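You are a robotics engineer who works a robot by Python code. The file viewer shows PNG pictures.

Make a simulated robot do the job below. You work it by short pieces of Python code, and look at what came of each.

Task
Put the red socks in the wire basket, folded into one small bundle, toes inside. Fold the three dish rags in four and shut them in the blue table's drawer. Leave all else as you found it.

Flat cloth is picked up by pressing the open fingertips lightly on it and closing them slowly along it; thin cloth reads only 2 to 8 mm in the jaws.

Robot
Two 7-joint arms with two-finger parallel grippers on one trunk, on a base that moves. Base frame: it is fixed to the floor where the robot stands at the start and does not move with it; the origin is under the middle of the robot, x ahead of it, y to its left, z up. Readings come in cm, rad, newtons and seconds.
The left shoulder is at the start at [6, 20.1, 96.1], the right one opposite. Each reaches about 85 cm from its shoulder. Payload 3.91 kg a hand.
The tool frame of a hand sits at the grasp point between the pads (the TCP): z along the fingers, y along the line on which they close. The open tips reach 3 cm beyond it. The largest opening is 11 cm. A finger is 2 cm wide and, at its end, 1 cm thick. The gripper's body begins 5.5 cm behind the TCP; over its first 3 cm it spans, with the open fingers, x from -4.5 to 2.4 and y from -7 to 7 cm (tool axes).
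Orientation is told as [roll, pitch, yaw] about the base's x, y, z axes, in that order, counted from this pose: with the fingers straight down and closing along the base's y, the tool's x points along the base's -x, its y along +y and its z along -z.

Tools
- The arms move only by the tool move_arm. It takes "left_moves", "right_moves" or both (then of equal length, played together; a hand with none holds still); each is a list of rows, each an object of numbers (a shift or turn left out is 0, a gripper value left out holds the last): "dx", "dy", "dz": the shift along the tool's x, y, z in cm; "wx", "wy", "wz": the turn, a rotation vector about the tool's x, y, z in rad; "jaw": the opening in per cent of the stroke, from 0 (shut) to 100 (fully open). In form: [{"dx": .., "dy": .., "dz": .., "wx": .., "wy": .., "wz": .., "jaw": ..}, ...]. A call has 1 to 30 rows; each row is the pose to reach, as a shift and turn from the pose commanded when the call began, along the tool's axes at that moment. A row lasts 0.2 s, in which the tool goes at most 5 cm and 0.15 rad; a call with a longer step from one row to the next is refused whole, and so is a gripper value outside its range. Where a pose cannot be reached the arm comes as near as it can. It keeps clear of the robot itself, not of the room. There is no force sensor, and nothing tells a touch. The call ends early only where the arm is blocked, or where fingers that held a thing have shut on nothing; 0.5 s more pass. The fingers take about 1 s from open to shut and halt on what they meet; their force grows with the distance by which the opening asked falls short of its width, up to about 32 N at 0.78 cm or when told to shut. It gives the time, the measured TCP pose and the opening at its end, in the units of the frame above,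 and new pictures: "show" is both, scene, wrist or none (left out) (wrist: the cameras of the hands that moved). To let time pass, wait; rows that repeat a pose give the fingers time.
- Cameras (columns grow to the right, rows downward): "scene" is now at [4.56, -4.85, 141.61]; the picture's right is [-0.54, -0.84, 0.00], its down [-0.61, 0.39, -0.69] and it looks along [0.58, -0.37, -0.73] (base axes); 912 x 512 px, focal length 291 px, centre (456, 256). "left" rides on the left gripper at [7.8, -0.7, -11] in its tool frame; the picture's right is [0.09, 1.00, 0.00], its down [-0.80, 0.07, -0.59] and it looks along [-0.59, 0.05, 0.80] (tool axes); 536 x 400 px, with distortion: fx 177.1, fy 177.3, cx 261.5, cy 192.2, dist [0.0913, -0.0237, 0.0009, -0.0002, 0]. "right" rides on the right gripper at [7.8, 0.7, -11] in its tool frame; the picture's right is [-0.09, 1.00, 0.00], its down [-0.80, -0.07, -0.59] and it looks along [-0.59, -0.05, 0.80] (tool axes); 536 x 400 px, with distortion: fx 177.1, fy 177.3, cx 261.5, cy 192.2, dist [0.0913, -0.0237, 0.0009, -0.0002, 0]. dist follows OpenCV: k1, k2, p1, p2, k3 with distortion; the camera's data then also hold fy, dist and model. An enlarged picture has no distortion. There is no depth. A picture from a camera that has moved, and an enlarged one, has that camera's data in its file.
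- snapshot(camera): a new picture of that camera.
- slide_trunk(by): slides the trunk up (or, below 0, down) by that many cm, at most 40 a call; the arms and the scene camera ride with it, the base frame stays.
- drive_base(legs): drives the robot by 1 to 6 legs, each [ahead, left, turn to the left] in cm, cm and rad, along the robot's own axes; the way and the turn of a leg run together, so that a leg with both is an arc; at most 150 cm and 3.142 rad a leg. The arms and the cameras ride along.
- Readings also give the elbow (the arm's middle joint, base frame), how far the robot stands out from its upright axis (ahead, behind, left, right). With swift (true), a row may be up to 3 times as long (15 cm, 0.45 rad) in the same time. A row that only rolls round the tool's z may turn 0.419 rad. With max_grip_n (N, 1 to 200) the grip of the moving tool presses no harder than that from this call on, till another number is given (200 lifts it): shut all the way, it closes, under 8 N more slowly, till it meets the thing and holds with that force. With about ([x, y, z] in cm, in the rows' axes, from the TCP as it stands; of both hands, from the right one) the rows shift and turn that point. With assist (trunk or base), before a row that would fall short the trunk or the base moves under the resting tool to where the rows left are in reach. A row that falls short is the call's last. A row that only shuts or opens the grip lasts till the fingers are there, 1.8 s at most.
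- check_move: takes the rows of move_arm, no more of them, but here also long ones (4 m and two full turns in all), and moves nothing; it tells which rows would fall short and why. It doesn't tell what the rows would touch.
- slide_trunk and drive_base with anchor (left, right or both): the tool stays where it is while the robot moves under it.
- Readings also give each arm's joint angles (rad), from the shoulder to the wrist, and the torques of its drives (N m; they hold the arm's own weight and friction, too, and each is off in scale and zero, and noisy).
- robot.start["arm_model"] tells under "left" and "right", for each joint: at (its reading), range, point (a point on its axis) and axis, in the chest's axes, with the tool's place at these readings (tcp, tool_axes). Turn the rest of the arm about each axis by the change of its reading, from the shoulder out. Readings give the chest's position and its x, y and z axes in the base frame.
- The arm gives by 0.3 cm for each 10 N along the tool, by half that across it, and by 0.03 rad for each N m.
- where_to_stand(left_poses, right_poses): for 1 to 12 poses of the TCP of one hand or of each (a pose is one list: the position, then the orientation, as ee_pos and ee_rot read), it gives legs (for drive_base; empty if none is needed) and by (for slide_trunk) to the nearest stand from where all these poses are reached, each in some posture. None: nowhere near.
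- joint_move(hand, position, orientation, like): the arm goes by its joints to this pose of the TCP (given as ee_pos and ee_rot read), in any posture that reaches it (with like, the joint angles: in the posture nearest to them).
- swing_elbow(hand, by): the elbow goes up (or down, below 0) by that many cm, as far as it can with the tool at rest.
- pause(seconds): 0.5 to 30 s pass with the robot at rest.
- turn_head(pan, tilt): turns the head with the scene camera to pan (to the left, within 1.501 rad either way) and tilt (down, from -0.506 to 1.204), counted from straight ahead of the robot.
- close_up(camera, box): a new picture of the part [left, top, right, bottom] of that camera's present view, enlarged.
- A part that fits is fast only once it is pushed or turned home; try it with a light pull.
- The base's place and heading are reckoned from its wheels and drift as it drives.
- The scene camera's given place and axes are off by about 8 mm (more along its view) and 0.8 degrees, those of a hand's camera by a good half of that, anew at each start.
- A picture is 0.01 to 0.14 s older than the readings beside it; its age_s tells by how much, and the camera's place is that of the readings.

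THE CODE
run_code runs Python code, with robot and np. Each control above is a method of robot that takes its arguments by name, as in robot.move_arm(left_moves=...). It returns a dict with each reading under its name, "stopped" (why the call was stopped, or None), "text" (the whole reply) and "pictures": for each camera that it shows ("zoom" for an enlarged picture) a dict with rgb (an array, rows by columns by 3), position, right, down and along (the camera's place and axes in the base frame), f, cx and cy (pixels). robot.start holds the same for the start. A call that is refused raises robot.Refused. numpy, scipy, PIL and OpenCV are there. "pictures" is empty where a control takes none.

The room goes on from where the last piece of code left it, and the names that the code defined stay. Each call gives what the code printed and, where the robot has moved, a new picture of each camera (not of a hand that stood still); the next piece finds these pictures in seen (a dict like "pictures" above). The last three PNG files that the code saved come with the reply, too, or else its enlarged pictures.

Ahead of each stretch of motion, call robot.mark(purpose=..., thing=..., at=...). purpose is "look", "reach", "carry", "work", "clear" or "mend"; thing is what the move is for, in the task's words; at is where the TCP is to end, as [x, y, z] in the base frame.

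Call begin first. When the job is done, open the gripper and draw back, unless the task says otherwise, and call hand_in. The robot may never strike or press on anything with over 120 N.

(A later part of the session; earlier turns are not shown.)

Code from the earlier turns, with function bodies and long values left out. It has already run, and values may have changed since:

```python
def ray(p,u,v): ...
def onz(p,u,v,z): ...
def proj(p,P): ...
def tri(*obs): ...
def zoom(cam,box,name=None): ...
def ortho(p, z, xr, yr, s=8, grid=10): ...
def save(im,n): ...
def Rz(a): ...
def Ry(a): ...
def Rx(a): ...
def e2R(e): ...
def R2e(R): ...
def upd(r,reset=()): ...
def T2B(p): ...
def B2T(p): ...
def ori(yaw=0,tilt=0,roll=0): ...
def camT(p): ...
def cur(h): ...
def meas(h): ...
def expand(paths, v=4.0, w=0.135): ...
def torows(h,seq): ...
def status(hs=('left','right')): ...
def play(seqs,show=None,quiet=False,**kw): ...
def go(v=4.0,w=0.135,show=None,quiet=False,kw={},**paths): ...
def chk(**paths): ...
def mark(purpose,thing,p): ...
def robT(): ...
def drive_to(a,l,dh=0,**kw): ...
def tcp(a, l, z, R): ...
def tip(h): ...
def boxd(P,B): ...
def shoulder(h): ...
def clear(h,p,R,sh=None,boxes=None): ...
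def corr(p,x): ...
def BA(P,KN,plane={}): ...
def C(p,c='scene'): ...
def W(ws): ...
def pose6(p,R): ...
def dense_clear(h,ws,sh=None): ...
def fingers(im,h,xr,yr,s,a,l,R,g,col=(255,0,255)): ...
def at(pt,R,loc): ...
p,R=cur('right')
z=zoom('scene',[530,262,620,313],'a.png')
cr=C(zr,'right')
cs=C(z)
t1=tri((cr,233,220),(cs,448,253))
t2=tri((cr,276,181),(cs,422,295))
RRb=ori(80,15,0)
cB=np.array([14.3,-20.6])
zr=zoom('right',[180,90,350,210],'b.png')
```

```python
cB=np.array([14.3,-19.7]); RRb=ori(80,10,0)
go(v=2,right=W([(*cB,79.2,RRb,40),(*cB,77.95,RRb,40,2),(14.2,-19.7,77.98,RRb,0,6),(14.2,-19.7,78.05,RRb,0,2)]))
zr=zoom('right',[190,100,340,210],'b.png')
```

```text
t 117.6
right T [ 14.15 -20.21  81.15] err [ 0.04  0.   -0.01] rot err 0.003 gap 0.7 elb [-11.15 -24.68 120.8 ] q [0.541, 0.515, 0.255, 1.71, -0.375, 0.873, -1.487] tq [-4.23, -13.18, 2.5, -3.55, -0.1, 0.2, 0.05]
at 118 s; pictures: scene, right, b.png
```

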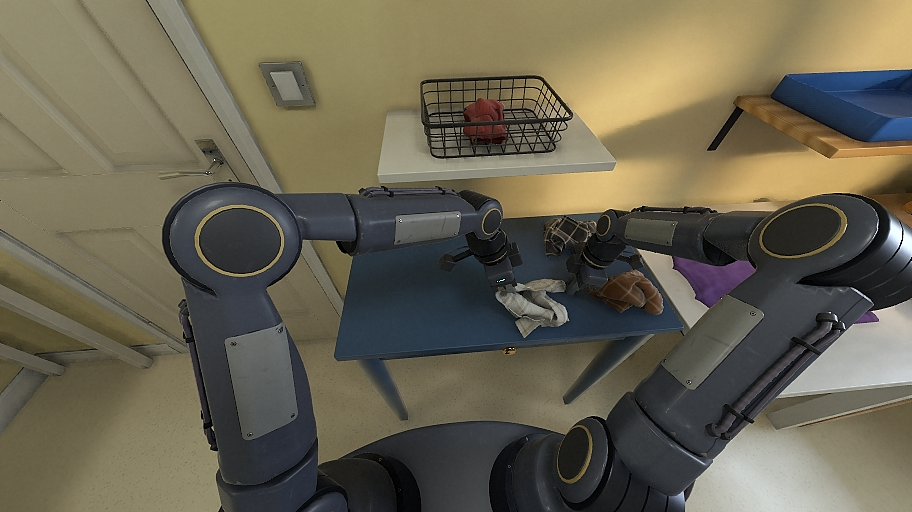

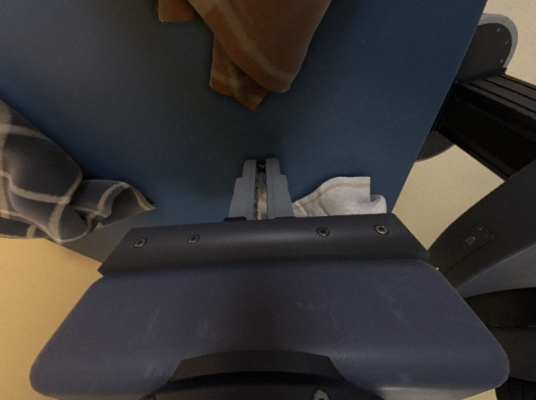

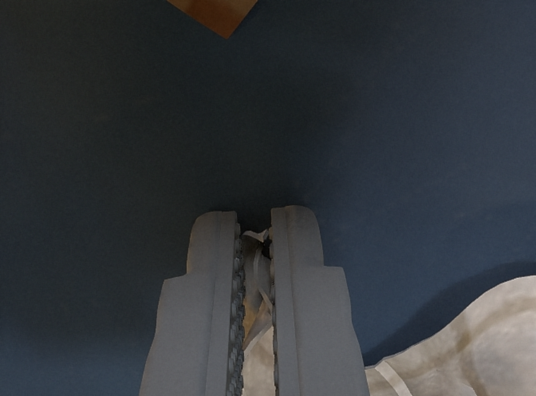

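```python
HL=ori(-90,15); HR=ori(90,15)
Ls=[(7,0,94,ori(-90,20),0),(5,7,104,HL,0),(4,19,109,HL,0),(4,31,110,HL,0)]
Rs=[(9,-18,87,ori(84,12),0),(5.5,-13,102,HR,0),(4,-2,109,HR,0),(4,10,110,HR,0)]
print(dense_clear('left',Ls),dense_clear('right',Rs)); chk(left=W(Ls),right=W(Rs))
mark('carry','dish rags',tcp(*Ls[-1][:4]))
go(v=4,left=W(Ls),right=W(Rs))
def zoomat(P,w=190,name='a.png',cam='scene'):
    s=robot.snapshot(camera=cam)['pictures'][cam]; uv=proj(C(s,cam),P)[0]; H,Wd=s['rgb'].shape[:2]; h=w*H/Wd
    x=int(np.clip(uv[0]-w/2,0,Wd-w)); y=int(np.clip(uv[1]-h/2,0,H-h))
    return C(zoom(cam,[x,y,x+w,y+int(h)],name),cam)
z=zoomat([4,20.5,96],300)
```

```text
(np.float64(48.1), 5.0) (np.float64(48.4), 3.6)
every row is in reach
t 122.0
left T [  4.    31.86 113.01] err [ 0.    0.08 -0.12] rot err 0.002 gap 0.22 elb [-25.84  45.2  127.9 ] q [-0.141, -0.002, 0.168, 1.513, -0.087, 1.658, -1.272] tq [-1.69, -5.29, 2.08, -6.17, 0.28, -0.29, 0.03]
right T [  4.03   9.23 113.08] err [ 0.03  0.01 -0.05] rot err 0.004 gap 0.3 elb [-17.36 -18.05 126.9 ] q [0.026, 0.243, 0.846, 1.468, -0.244, 1.578, -0.747] tq [-2.87, -8.83, 2.63, -5.73, 0.1, -0.1, -0.05]
at 123 s; pictures: scene, right, left, a.png
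```

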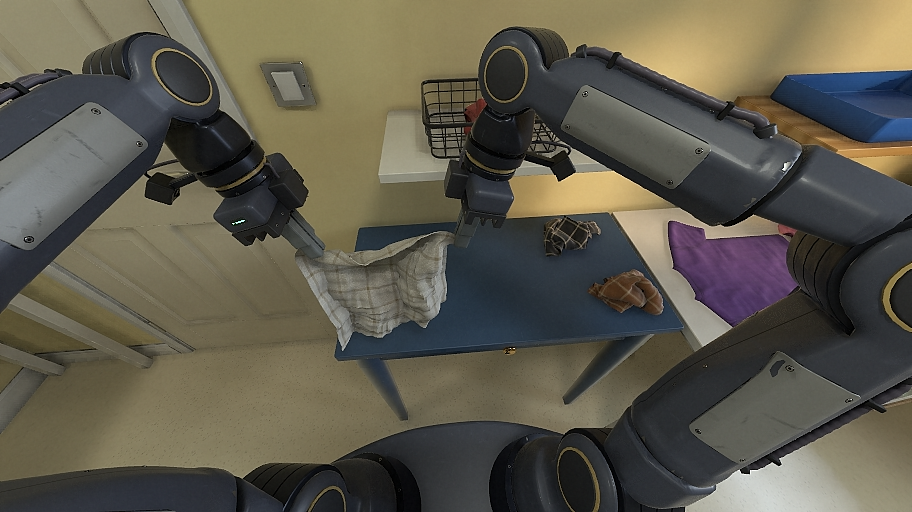

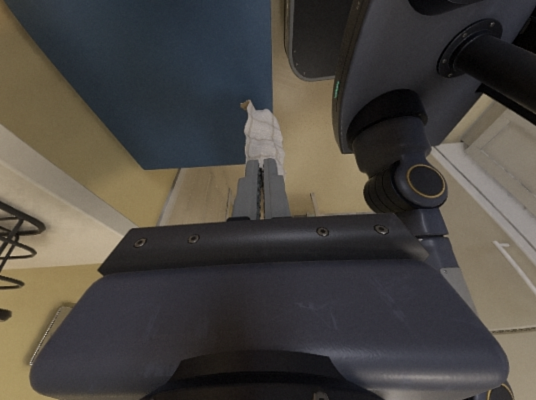

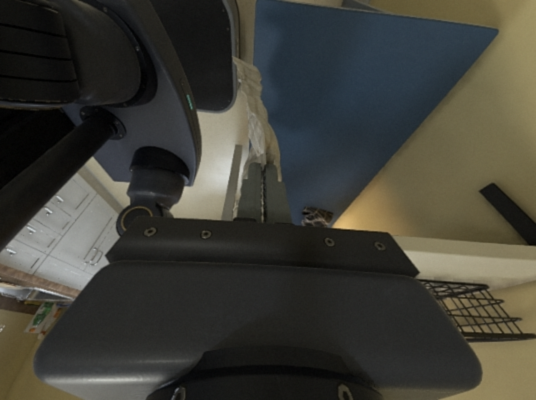

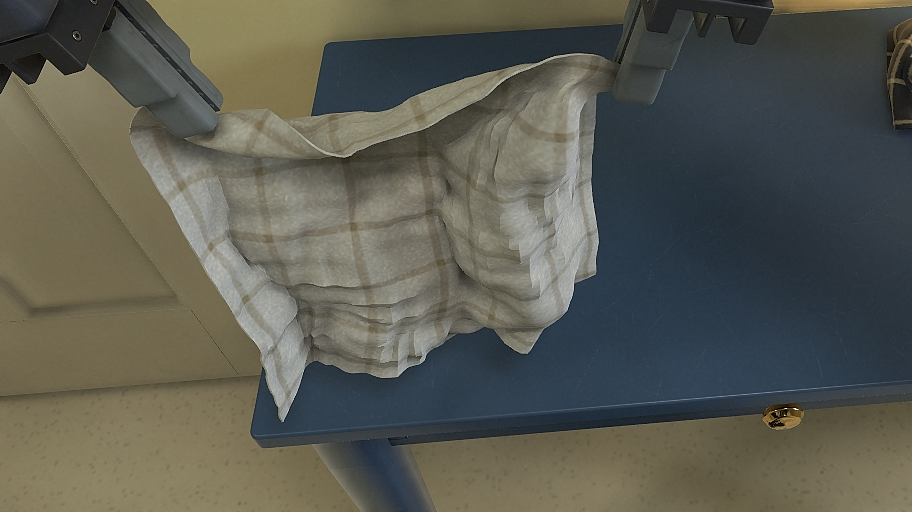

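```python
def ona(p,u,v,a):
    o,d=ray(p,u,v); return o+d*(a-o[0])/d[0]
for q in[(282,422),(527,353),(596,273),(390,378),(262,160),(348,160),(425,135),(268,238),(353,228),(438,212),(362,290),(445,262),(345,155)]: print(q,ona(z,*q,4))
zl=zoom('left',[180,40,360,190],'b.png');zr=zoom('right',[180,60,360,200],'c.png')
zz=zoomat([4,20.5,96],200)
```

```text
(282, 422) [ 4.   37.09 75.48]
(527, 353) [ 4.   17.4  83.24]
(596, 273) [ 4.   12.11 93.18]
(390, 378) [ 4.   27.62 81.23]
(262, 160) [  4.    29.02 106.65]
(348, 160) [  4.    24.75 106.14]
(425, 135) [  4.    20.48 107.66]
(268, 238) [ 4.   30.8  99.79]
(353, 228) [  4.    25.9  100.11]
(438, 212) [  4.   20.9 101. ]
(362, 290) [ 4.   26.89 93.46]
(445, 262) [ 4.   21.31 95.85]
(345, 155) [  4.    24.8  106.56]
at 125 s; pictures: b.png, c.png, a.png
```

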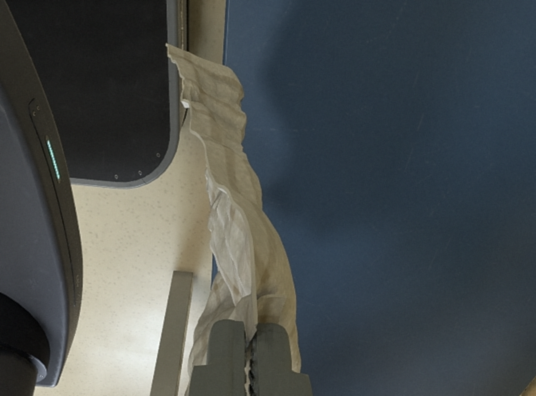

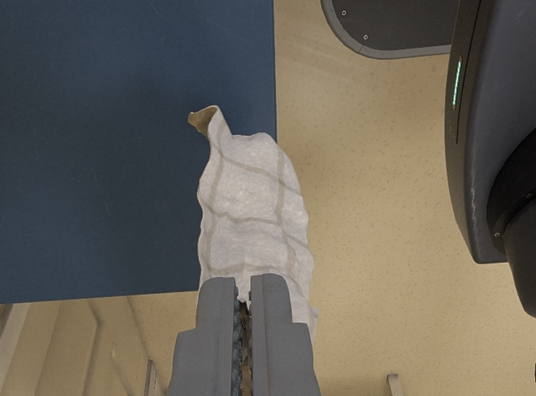

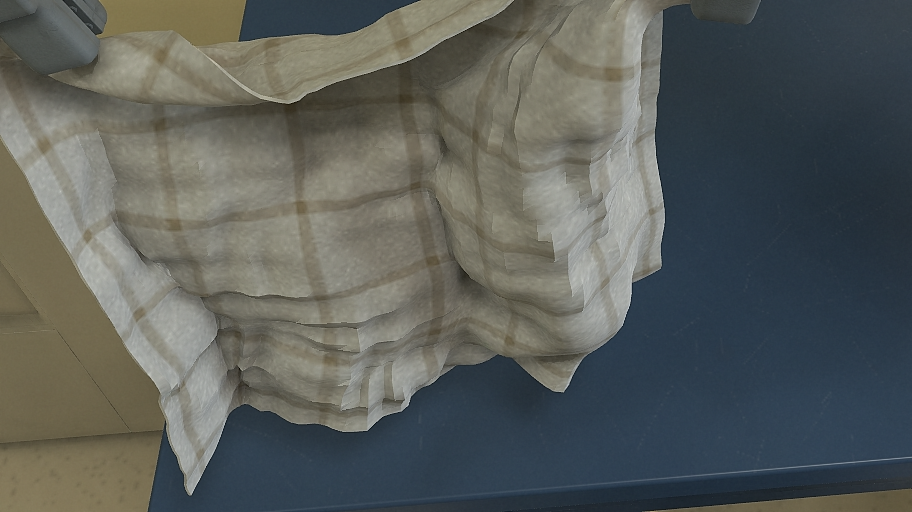

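```python
Ls=[(-1,32,109.5,HL,0),(-5,32.5,106,HL,0)]
Rs=[(-1,9,109.5,HR,0),(-5,8,106,HR,0)]
chk(left=W(Ls),right=W(Rs))
mark('work','dish rags',tcp(30,32.5,82,HL))
go(v=3,left=W(Ls),right=W(Rs))
z=zoomat([-5,20.5,95],340)
zl=zoom('left',[180,40,360,190],'b.png');zr=zoom('right',[180,60,360,200],'c.png')
```

```text
every row is in reach
t 125.9
left T [ -5.16  33.17 109.05] err [-0.16 -0.11 -0.08] rot err 0.009 gap 0.22 elb [-35.43  45.86 126.1 ] q [-0.134, -0.291, 0.129, 1.861, -0.04, 1.59, -1.321] tq [1.66, -1.89, -0.17, -6.01, -1.3, 0.28, -0.06]
right T [ -5.12   7.49 108.98] err [-0.12  0.27 -0.15] rot err 0.005 gap 0.32 elb [-29.22 -17.78 127.9 ] q [0.126, -0.113, 0.806, 1.84, 0.016, 1.431, -0.894] tq [-0.16, -4.48, -0.18, -5.93, -1.04, 0.75, -0.08]
at 128 s; pictures: scene, right, left, a.png, b.png, c.png
```

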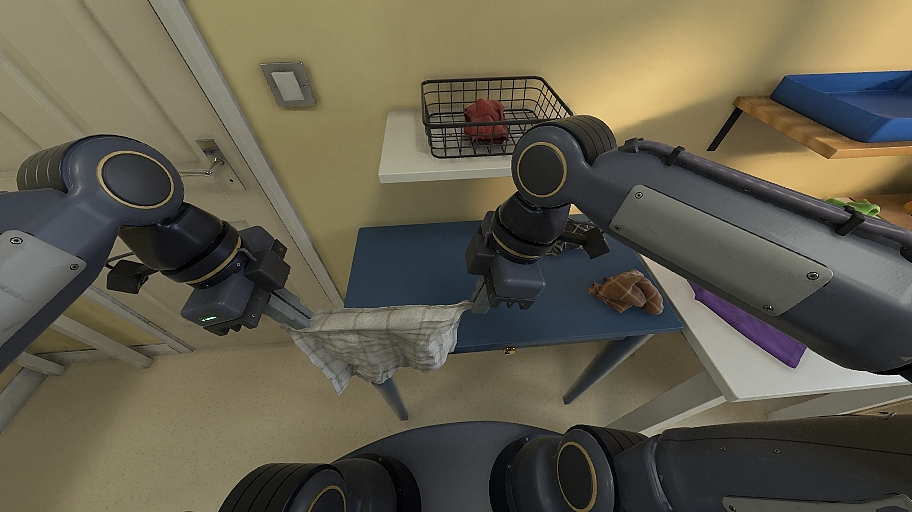

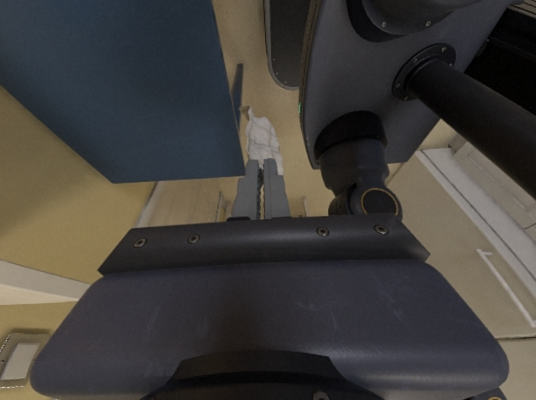

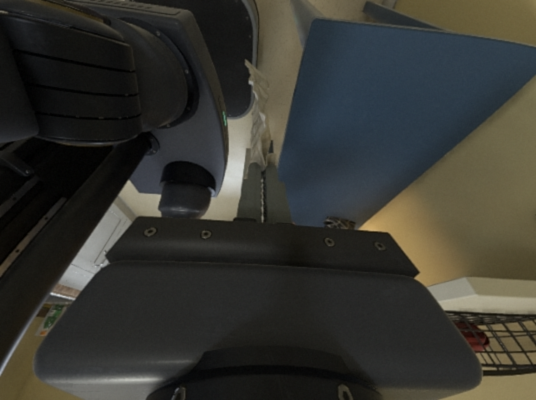

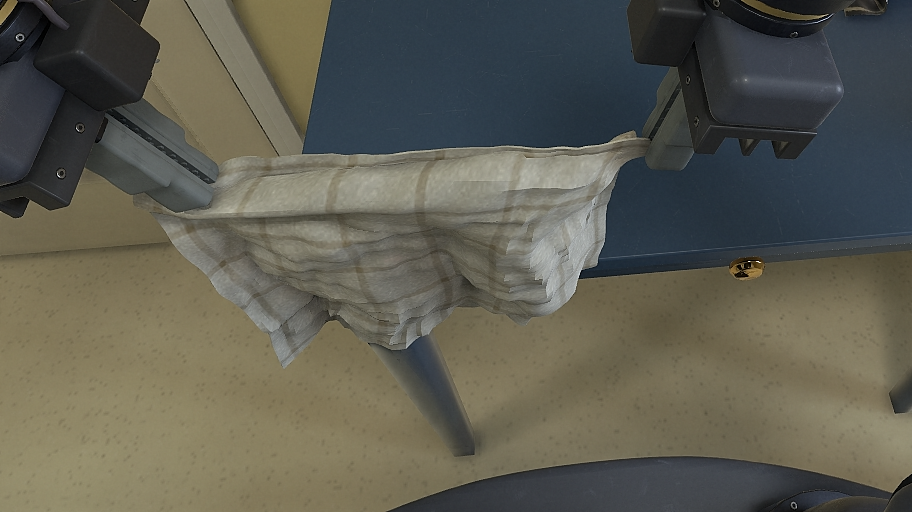

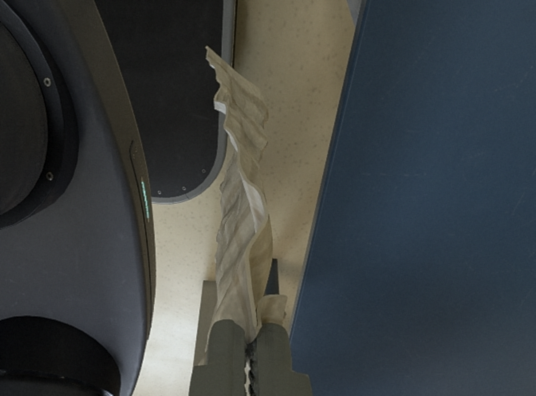

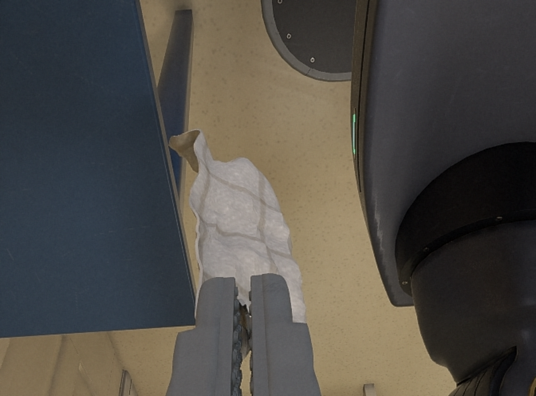

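```python
def HLr(r,t=15,y=-90): return ori(y,t,r)
def HRr(r,t=15,y=90): return ori(y,t,-r)
pth=[(-4.5,98,0),(-2.5,88,0),(1,83,5),(8,82,15),(16,82,28),(26,82,33)]
Ls=[(a,32.2,z,HLr(r),0) for a,z,r in pth]; Rs=[(a,8.3,z,HRr(r),0) for a,z,r in pth]
print(dense_clear('left',Ls),dense_clear('right',Rs)); chk(left=W(Ls),right=W(Rs))
assert min(dense_clear('left',Ls)[1],dense_clear('right',Rs)[1])>0.5
go(v=3,left=W(Ls),right=W(Rs))
z=zoomat([13,20.5,78],230)
save(ortho(z,78.3,(-4,34),(0,42),18,5),'b.png')
```

```text
(np.float64(39.6), 12.3) (np.float64(40.4), 4.9)
every row is in reach
t 132.8
left T [24.22 32.84 84.56] err [-0.15 -0.01 -0.1 ] rot err 0.008 gap 0.22 elb [ -8.33  43.93 123.2 ] q [0.019, 0.543, -0.028, 1.852, -0.162, 0.173, -1.492] tq [-2.66, -13.37, 0.51, -4.51, -0.05, -0.94, -0.02]
right T [24.28  7.64 84.63] err [-0.08 -0.   -0.03] rot err 0.006 gap 0.32 elb [ -4.63 -12.19 122.1 ] q [-0.175, 0.675, 0.129, 1.819, -1.265, 0.302, -0.171] tq [-3.81, -15.22, 1.28, -4.48, -0.49, 0.25, 0.0]
at 133 s; pictures: scene, right, left, a.png, b.png
```

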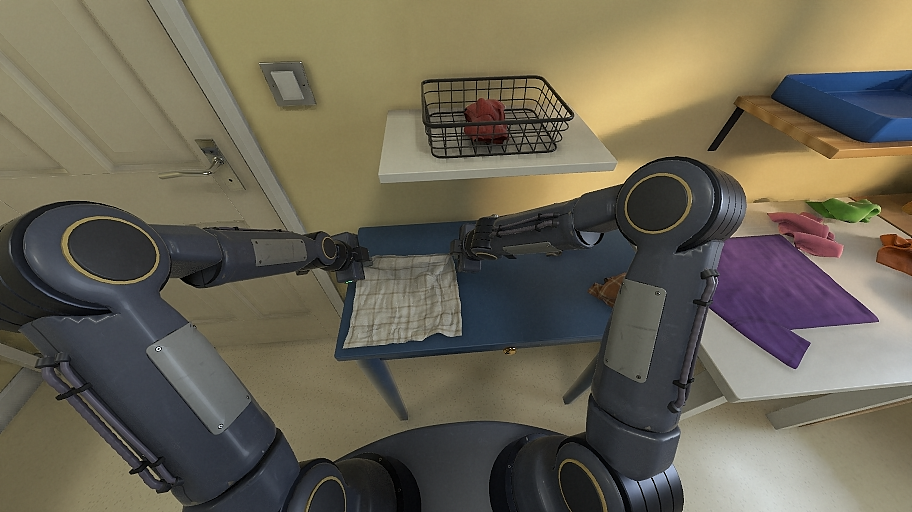

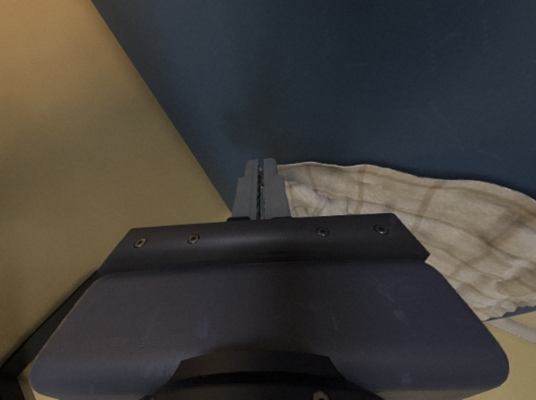

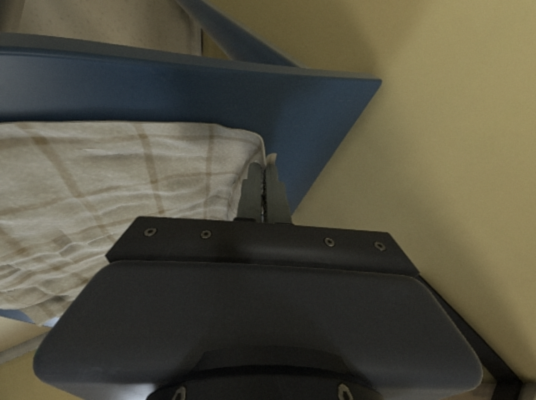

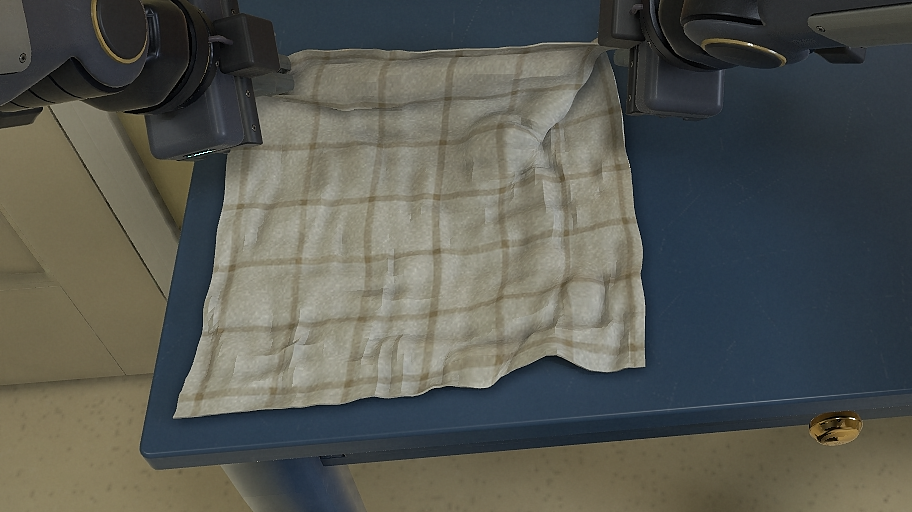

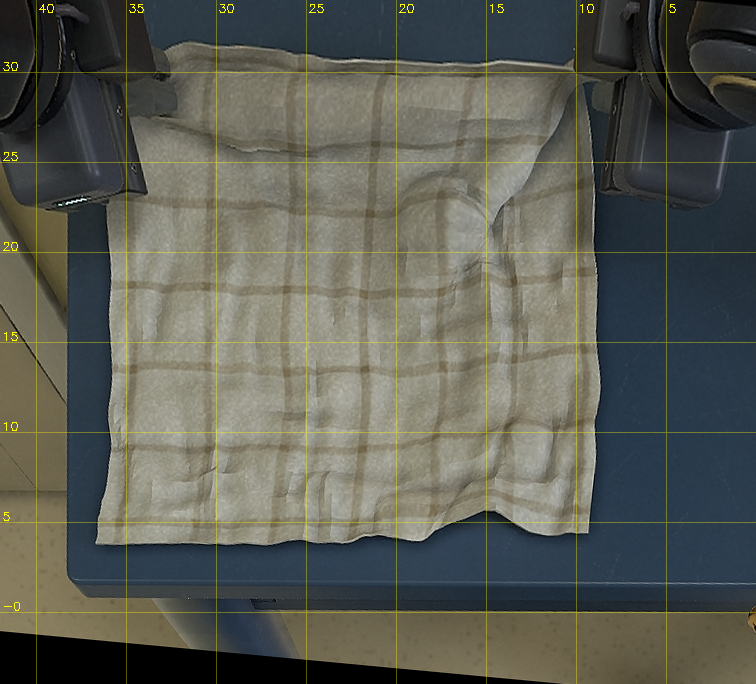

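```python
pth=[(24.5,84.5,0.3,33),(20.5,86.8,0.8,33),(15.5,87.2,1.4,33),(10.5,85,1.8,33),(7.3,81.5,1.85,33),(6.3,79.6,1.85,33)]
Ls=[(a,32.2+dl,z,HLr(r),0) for a,z,dl,r in pth]; Rs=[(a,8.3+dl,z,HRr(r),0) for a,z,dl,r in pth]
print(dense_clear('left',Ls),dense_clear('right',Rs)); chk(left=W(Ls),right=W(Rs))
assert min(dense_clear('left',Ls)[1],dense_clear('right',Rs)[1])>0.5
mark('work','dish rags',tcp(*Ls[-1][:4]))
go(v=2.6,left=W(Ls),right=W(Rs))
z=zoomat([10,22.5,78],200)
save(ortho(z,78.6,(-2,24),(3,42),20,5),'b.png')
```

```text
(np.float64(38.9), 11.9) (np.float64(39.7), 3.9)
every row is in reach
t 135.7
left T [ 4.53 34.71 82.19] err [-0.13  0.01 -0.07] rot err 0.006 gap 0.22 elb [-19.2   47.47 126.2 ] q [0.38, 0.213, 0.173, 2.522, -0.124, -0.168, -1.698] tq [-0.94, -8.01, -0.04, -3.04, 0.15, -0.84, -0.05]
right T [ 4.66  9.53 82.13] err [-0.    0.03 -0.13] rot err 0.005 gap 0.32 elb [ -9.31 -10.95 125.5 ] q [-0.354, 0.536, 0.229, 2.443, -2.136, 0.559, 1.023] tq [-2.31, -9.88, 1.14, -1.92, -0.12, 0.87, -0.04]
at 136 s; pictures: scene, right, left, a.png, b.png
```

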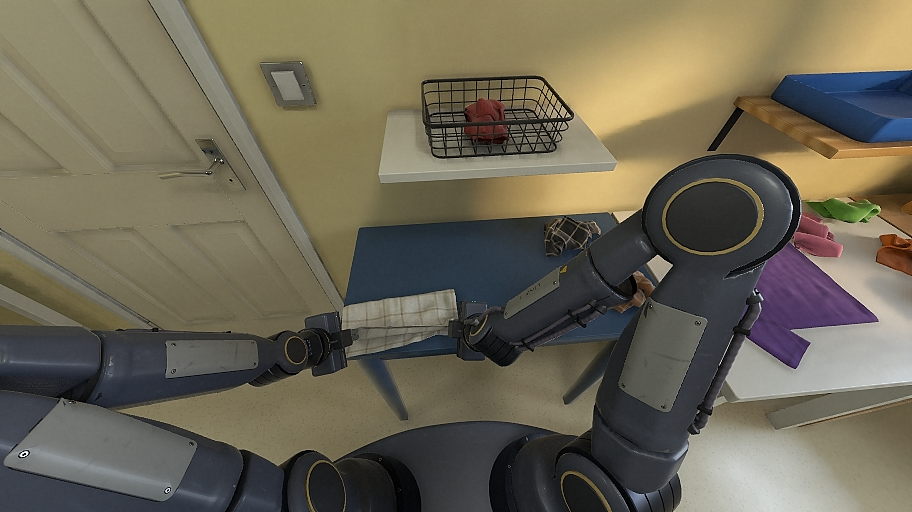

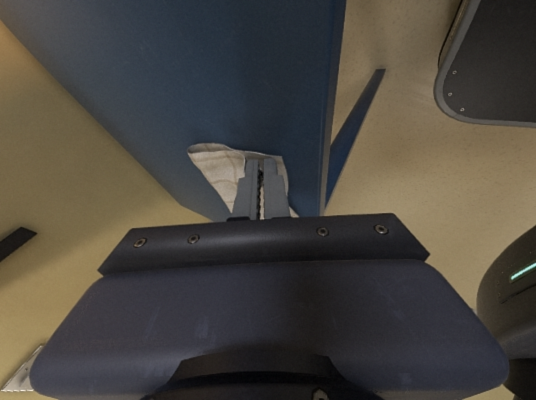

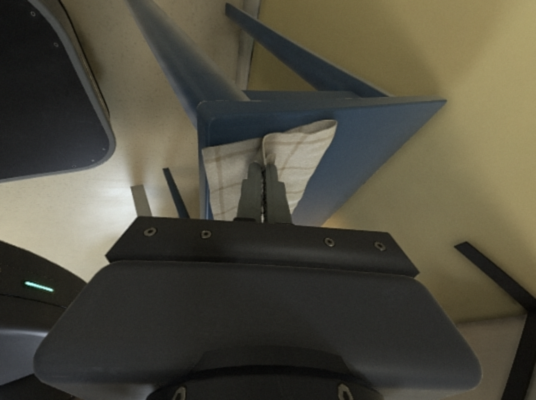

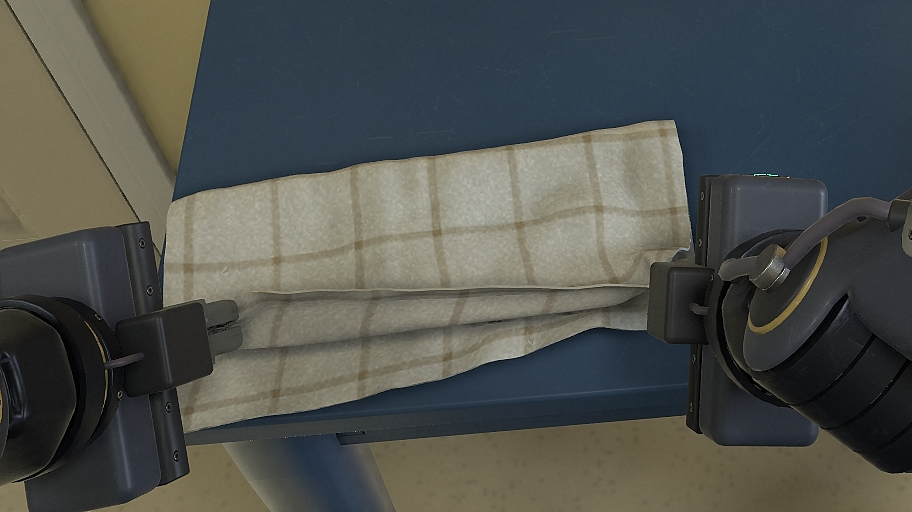

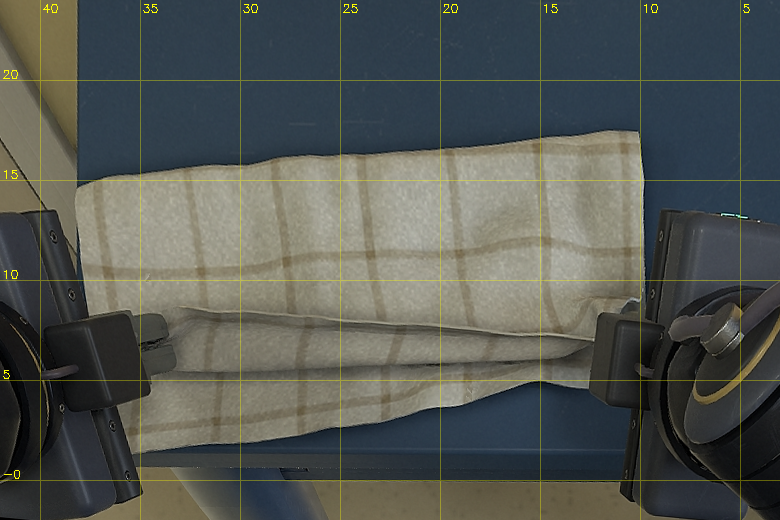

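```python
zl=zoom('left',[190,100,350,220],'b.png');zr=zoom('right',[175,110,325,220],'c.png')
z=zoomat([7,31,79],80,'a.png')
```

```text
at 136 s; pictures: b.png, c.png, a.png
```

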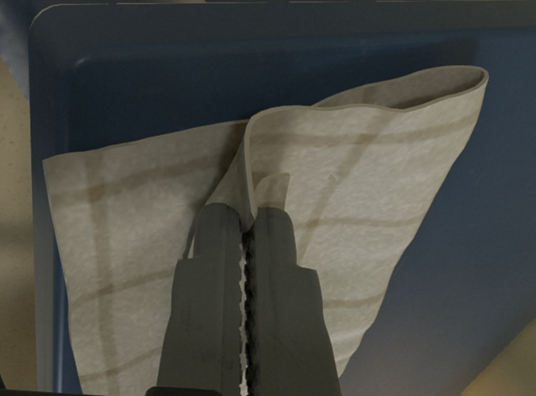

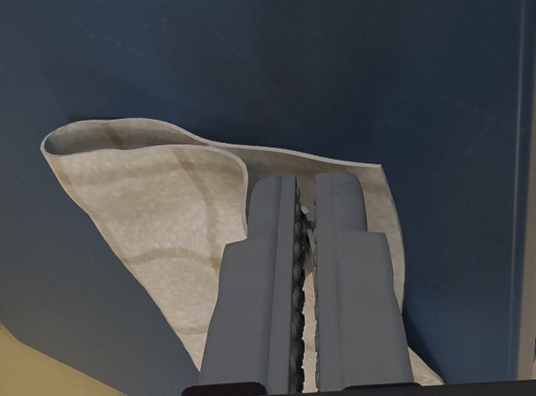

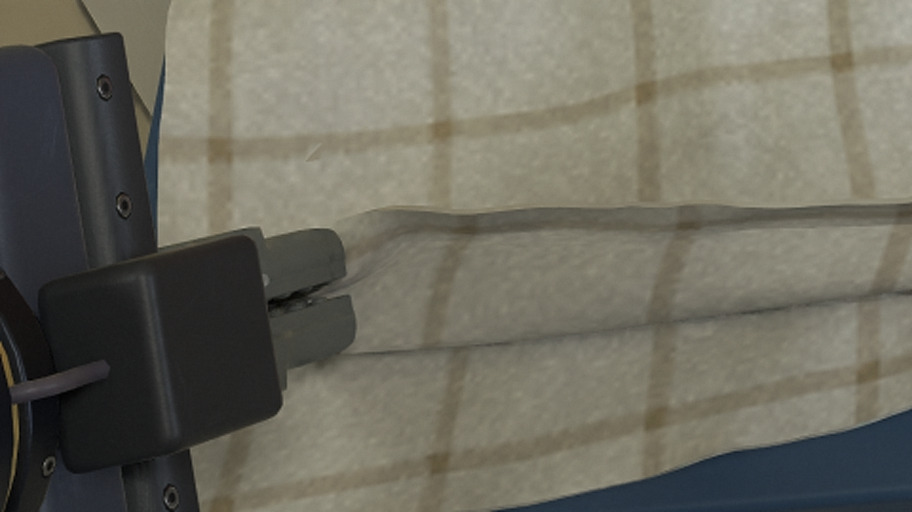

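```python
Ls=[(5.6,33.9,79.8,HLr(22),26,3),(2.5,33.6,79.5,HLr(12),28,2),(-0.5,33.6,79.8,HLr(6),28,2),(-2,36,84,HLr(3),28)]
Rs=[(5.8,10.3,79.8,HRr(22),26,3),(3.2,10.4,79.5,HRr(12),28,2),(1,10.2,79.8,HRr(6),28,2),(0,7,84,HRr(3),28)]
mark('clear','dish rags',tcp(*Ls[-1][:4]))
go(v=2.6,left=W(Ls),right=W(Rs))
z=zoomat([10,22.5,78],200)
save(ortho(z,78.6,(-4,22),(3,42),20,5),'b.png')
```

```text
t 138.2
left T [-2.18 36.82 87.06] err [-0.03  0.04 -0.07] rot err 0.005 gap 2.97 elb [-26.25  45.18 127.8 ] q [0.044, -0.014, -0.136, 2.313, -0.115, 0.78, -1.684] tq [-1.37, -3.74, 1.57, -4.52, 0.2, -0.23, 0.02]
right T [-0.12  6.23 86.99] err [ 0.04  0.   -0.14] rot err 0.004 gap 3.16 elb [-15.84 -19.09 126.  ] q [0.148, 0.291, 0.632, 2.272, -0.452, 0.668, -0.74] tq [-3.16, -7.81, 2.25, -4.48, -0.14, -0.2, 0.03]
at 138 s; pictures: scene, right, left, a.png, b.png
```

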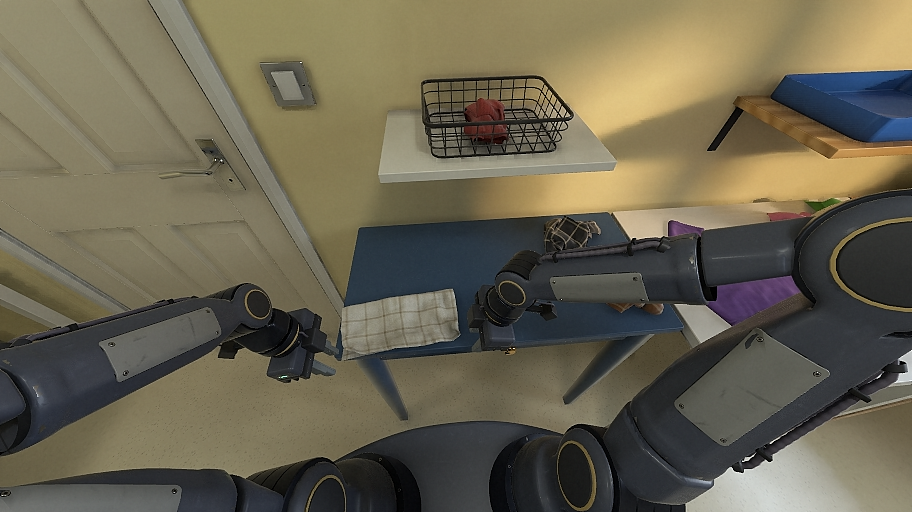

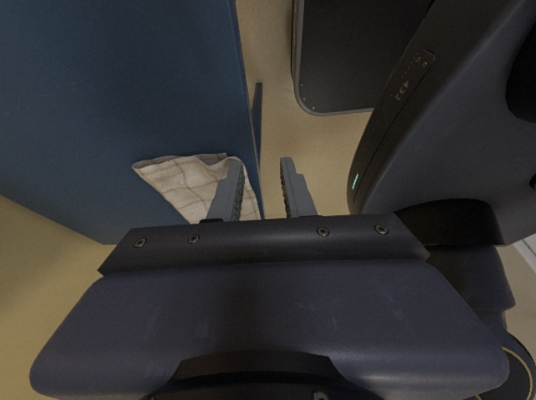

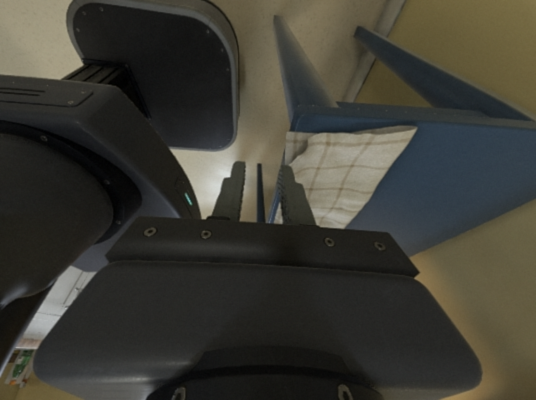

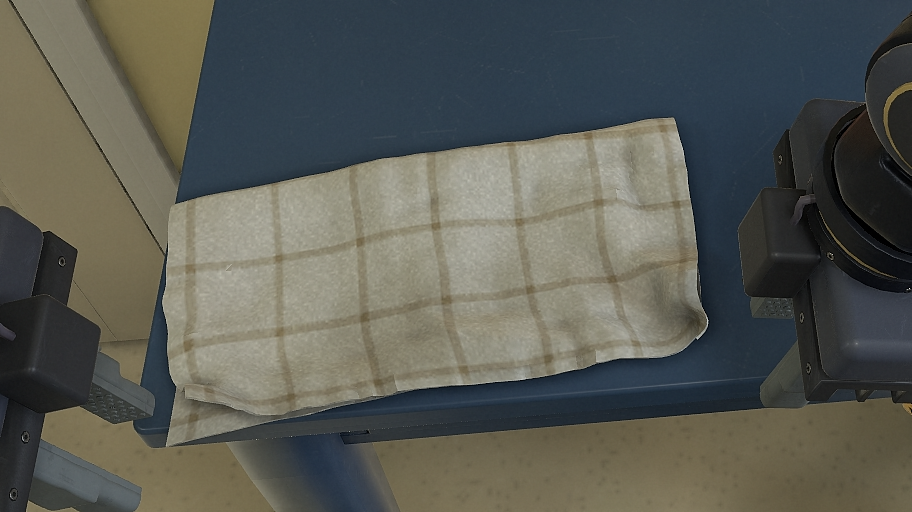

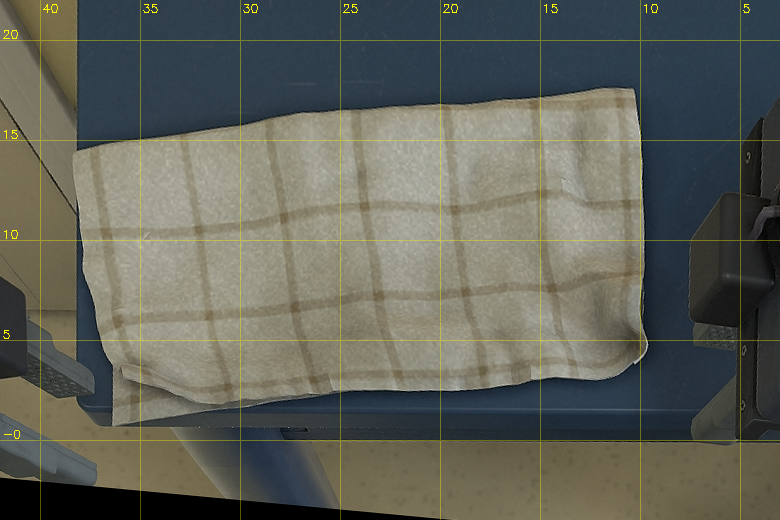

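```python
Rg=ori(6,18); c=np.array([8.4,35.15]); c2=c+np.array([0.1,-1])*0.8
mark('reach','dish rags',tcp(*c,77.85,Rg))
go(v=3,left=W([(4,36,83.5,ori(-35,17),32),(*c,80.5,Rg,32),(*c,77.85,Rg,32,3)]),right=W([(1,-2,86,ori(75,15),30),(2,-7,87,ori(65,15),30),(2.5,-10,87.5,ori(60,15),30)]))
zl=zoom('left',[180,100,350,220],'a.png')
go(left=W([(*c2,77.95,Rg,0,6),(*c2,78.0,Rg,0,2)]))
zl=zoom('left',[180,100,350,220],'b.png')
z=zoomat([8,26,78],150,'c.png')
```

```text
t 143.3
left T [ 7.48 34.99 81.35] err [-0.   -0.06  0.37] rot err 0.007 gap 3.59 elb [-14.56  40.11 127.3 ] q [-0.394, 0.368, -0.408, 2.281, -0.866, 0.298, 0.88] tq [-1.2, -3.63, -0.1, -0.95, 0.16, 0.09, 0.07]
right T [  2.15 -10.6   90.54] err [ 0.04  0.07 -0.09] rot err 0.002 gap 3.16 elb [-26.21 -17.81 128.  ] q [0.55, -0.026, 0.417, 2.187, -0.126, 0.834, -1.121] tq [-1.77, -7.34, 1.97, -4.95, 0.14, -0.03, -0.06]
t 144.9
left T [ 7.52 34.37 81.36] err [-0.04  0.12  0.23] rot err 0.007 gap 0.59 elb [-14.43  39.63 127.3 ] q [-0.422, 0.379, -0.414, 2.281, -0.869, 0.302, 0.906] tq [-2.14, -3.69, 1.32, -0.95, 0.28, -0.34, 0.01]
at 145 s; pictures: scene, right, left, a.png, b.png, c.png
```

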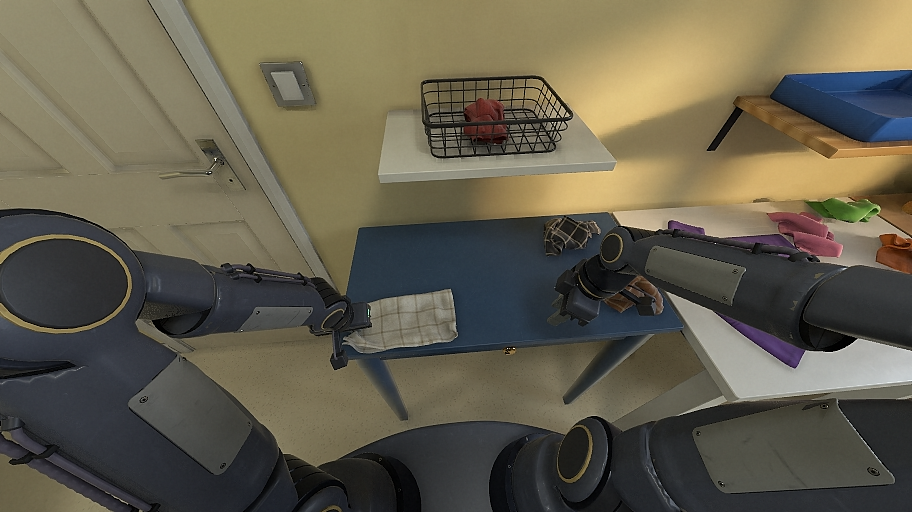

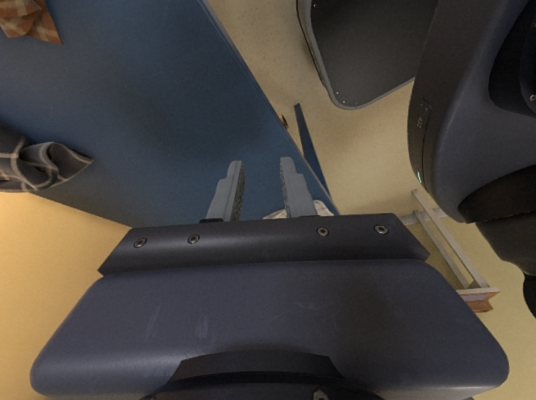

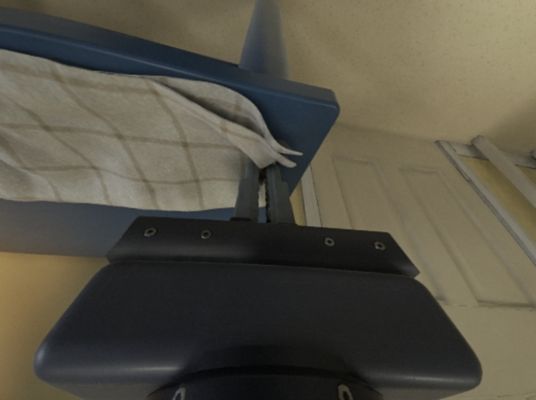

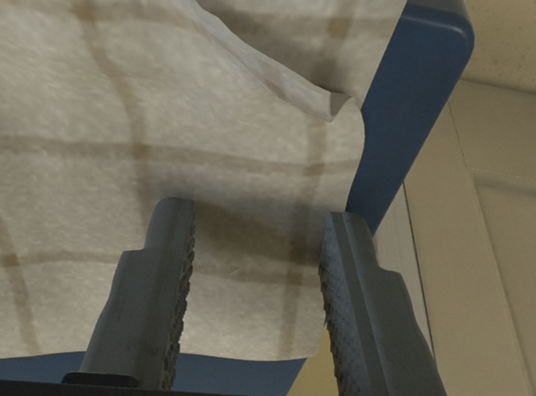

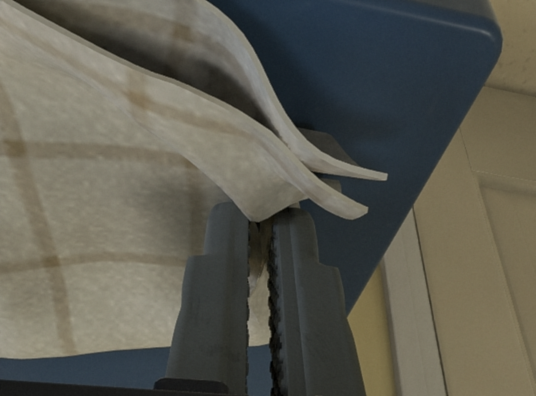

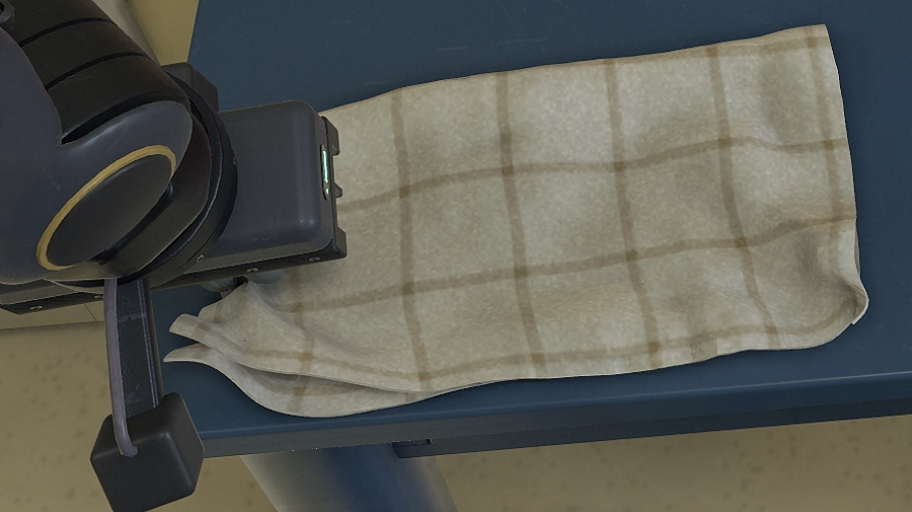

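```python
save(ortho(z,78.6,(-2,22),(5,40),20,5),'b.png')
Ls=[(8.6,33.5,82,ori(6,16,0),0),(8.9,30.8,85.8,ori(6,14,3),0),(9.5,26,88,ori(6,13,8),0),(10.1,21,87.6,ori(6,13,14),0),(10.5,17.2,85,ori(6,13,20),0)]
print(dense_clear('left',Ls)); assert dense_clear('left',Ls)[1]>0.5
mark('work','dish rags',tcp(10.9,14.6,79.8,ori(6,13,25)))
go(v=2.6,left=W(Ls))
zl=zoom('left',[130,50,400,230],'a.png')
z=zoomat([9,18,80],130,'c.png')
```

```text
(np.float64(42.1), 7.3)
t 147.8
left T [ 9.89 16.02 87.92] err [-0.09 -0.1  -0.03] rot err 0.005 gap 0.22 elb [-10.59  27.09 125.6 ] q [-0.822, 0.717, -0.152, 1.745, -0.641, 1.122, 1.21] tq [-2.7, -11.92, 0.4, -5.05, -0.35, 0.05, -0.04]
at 148 s; pictures: scene, left, b.png, a.png, c.png
```

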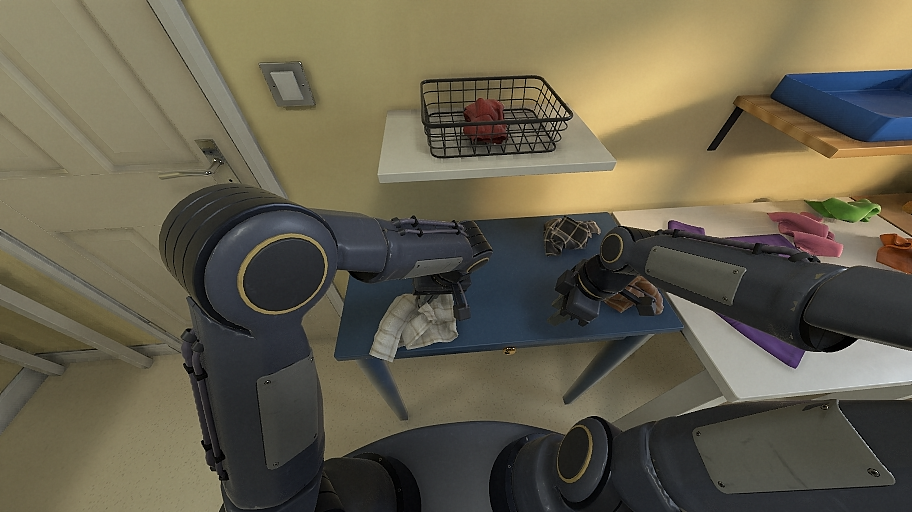

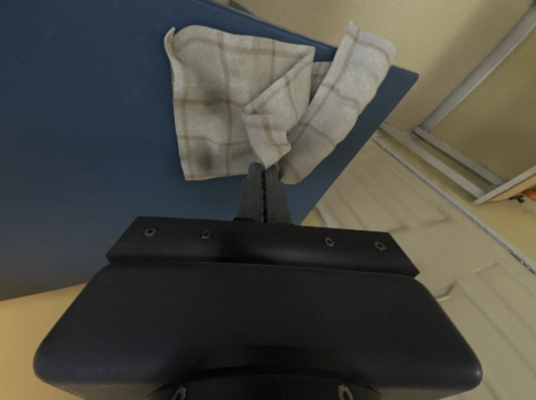

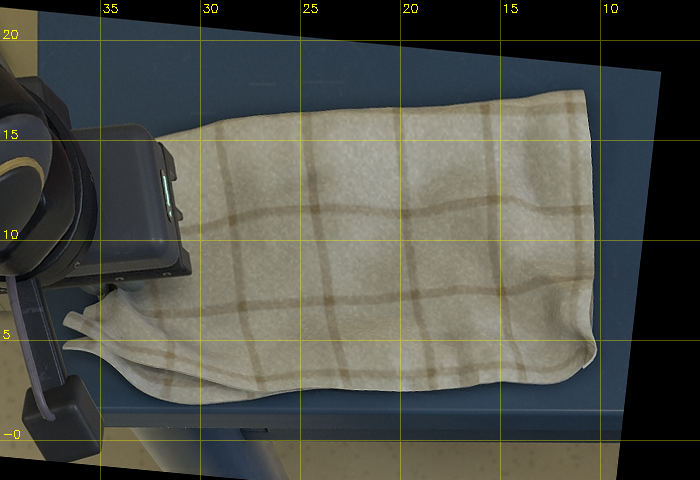

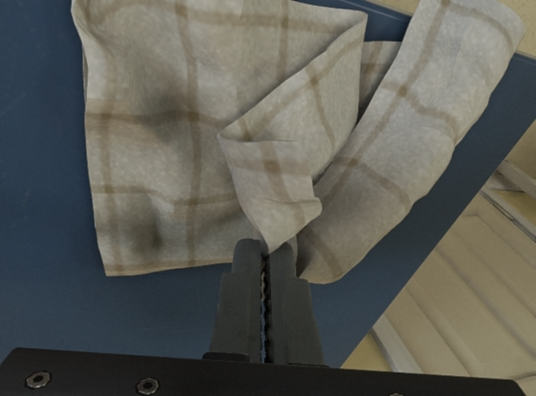

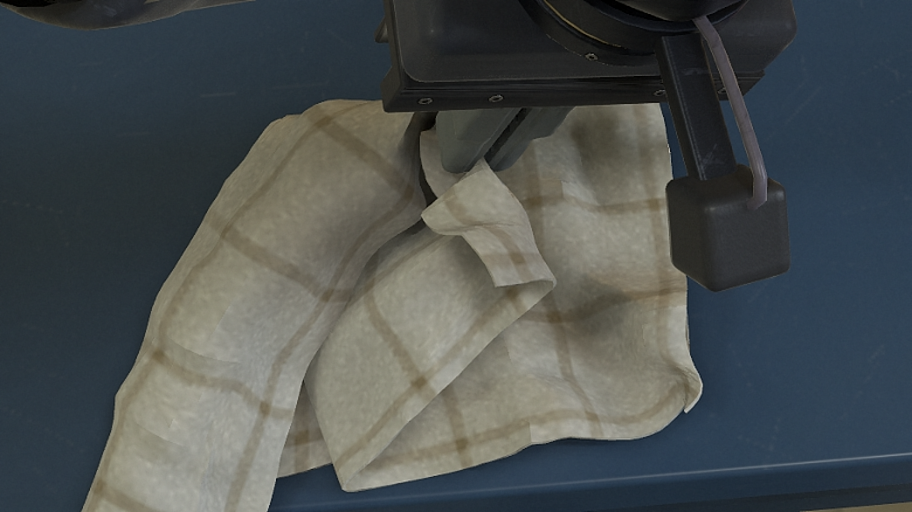

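```python
Ls=[(10,22,87,ori(6,13,10),0),(9.3,28,86.5,ori(6,14,0),0),(8.8,32.5,83.5,ori(6,16,-8),0),(8.5,35.2,80.5,ori(6,16,-12),0)]
mark('mend','dish rags',tcp(*Ls[-1][:4]))
go(v=2.8,left=W(Ls))
zl=zoom('left',[100,40,380,230],'a.png')
z=zoomat([8,26,78],170,'c.png')
```

```text
t 150.5
left T [ 7.64 35.87 83.49] err [ 0.01  0.14 -0.08] rot err 0.005 gap 0.22 elb [-17.56  44.8  126.9 ] q [-0.01, 0.246, -0.134, 2.229, -0.255, 0.365, 0.131] tq [-2.69, -7.3, 1.36, -4.0, 0.0, -0.53, 0.08]
at 151 s; pictures: scene, left, a.png, c.png
```

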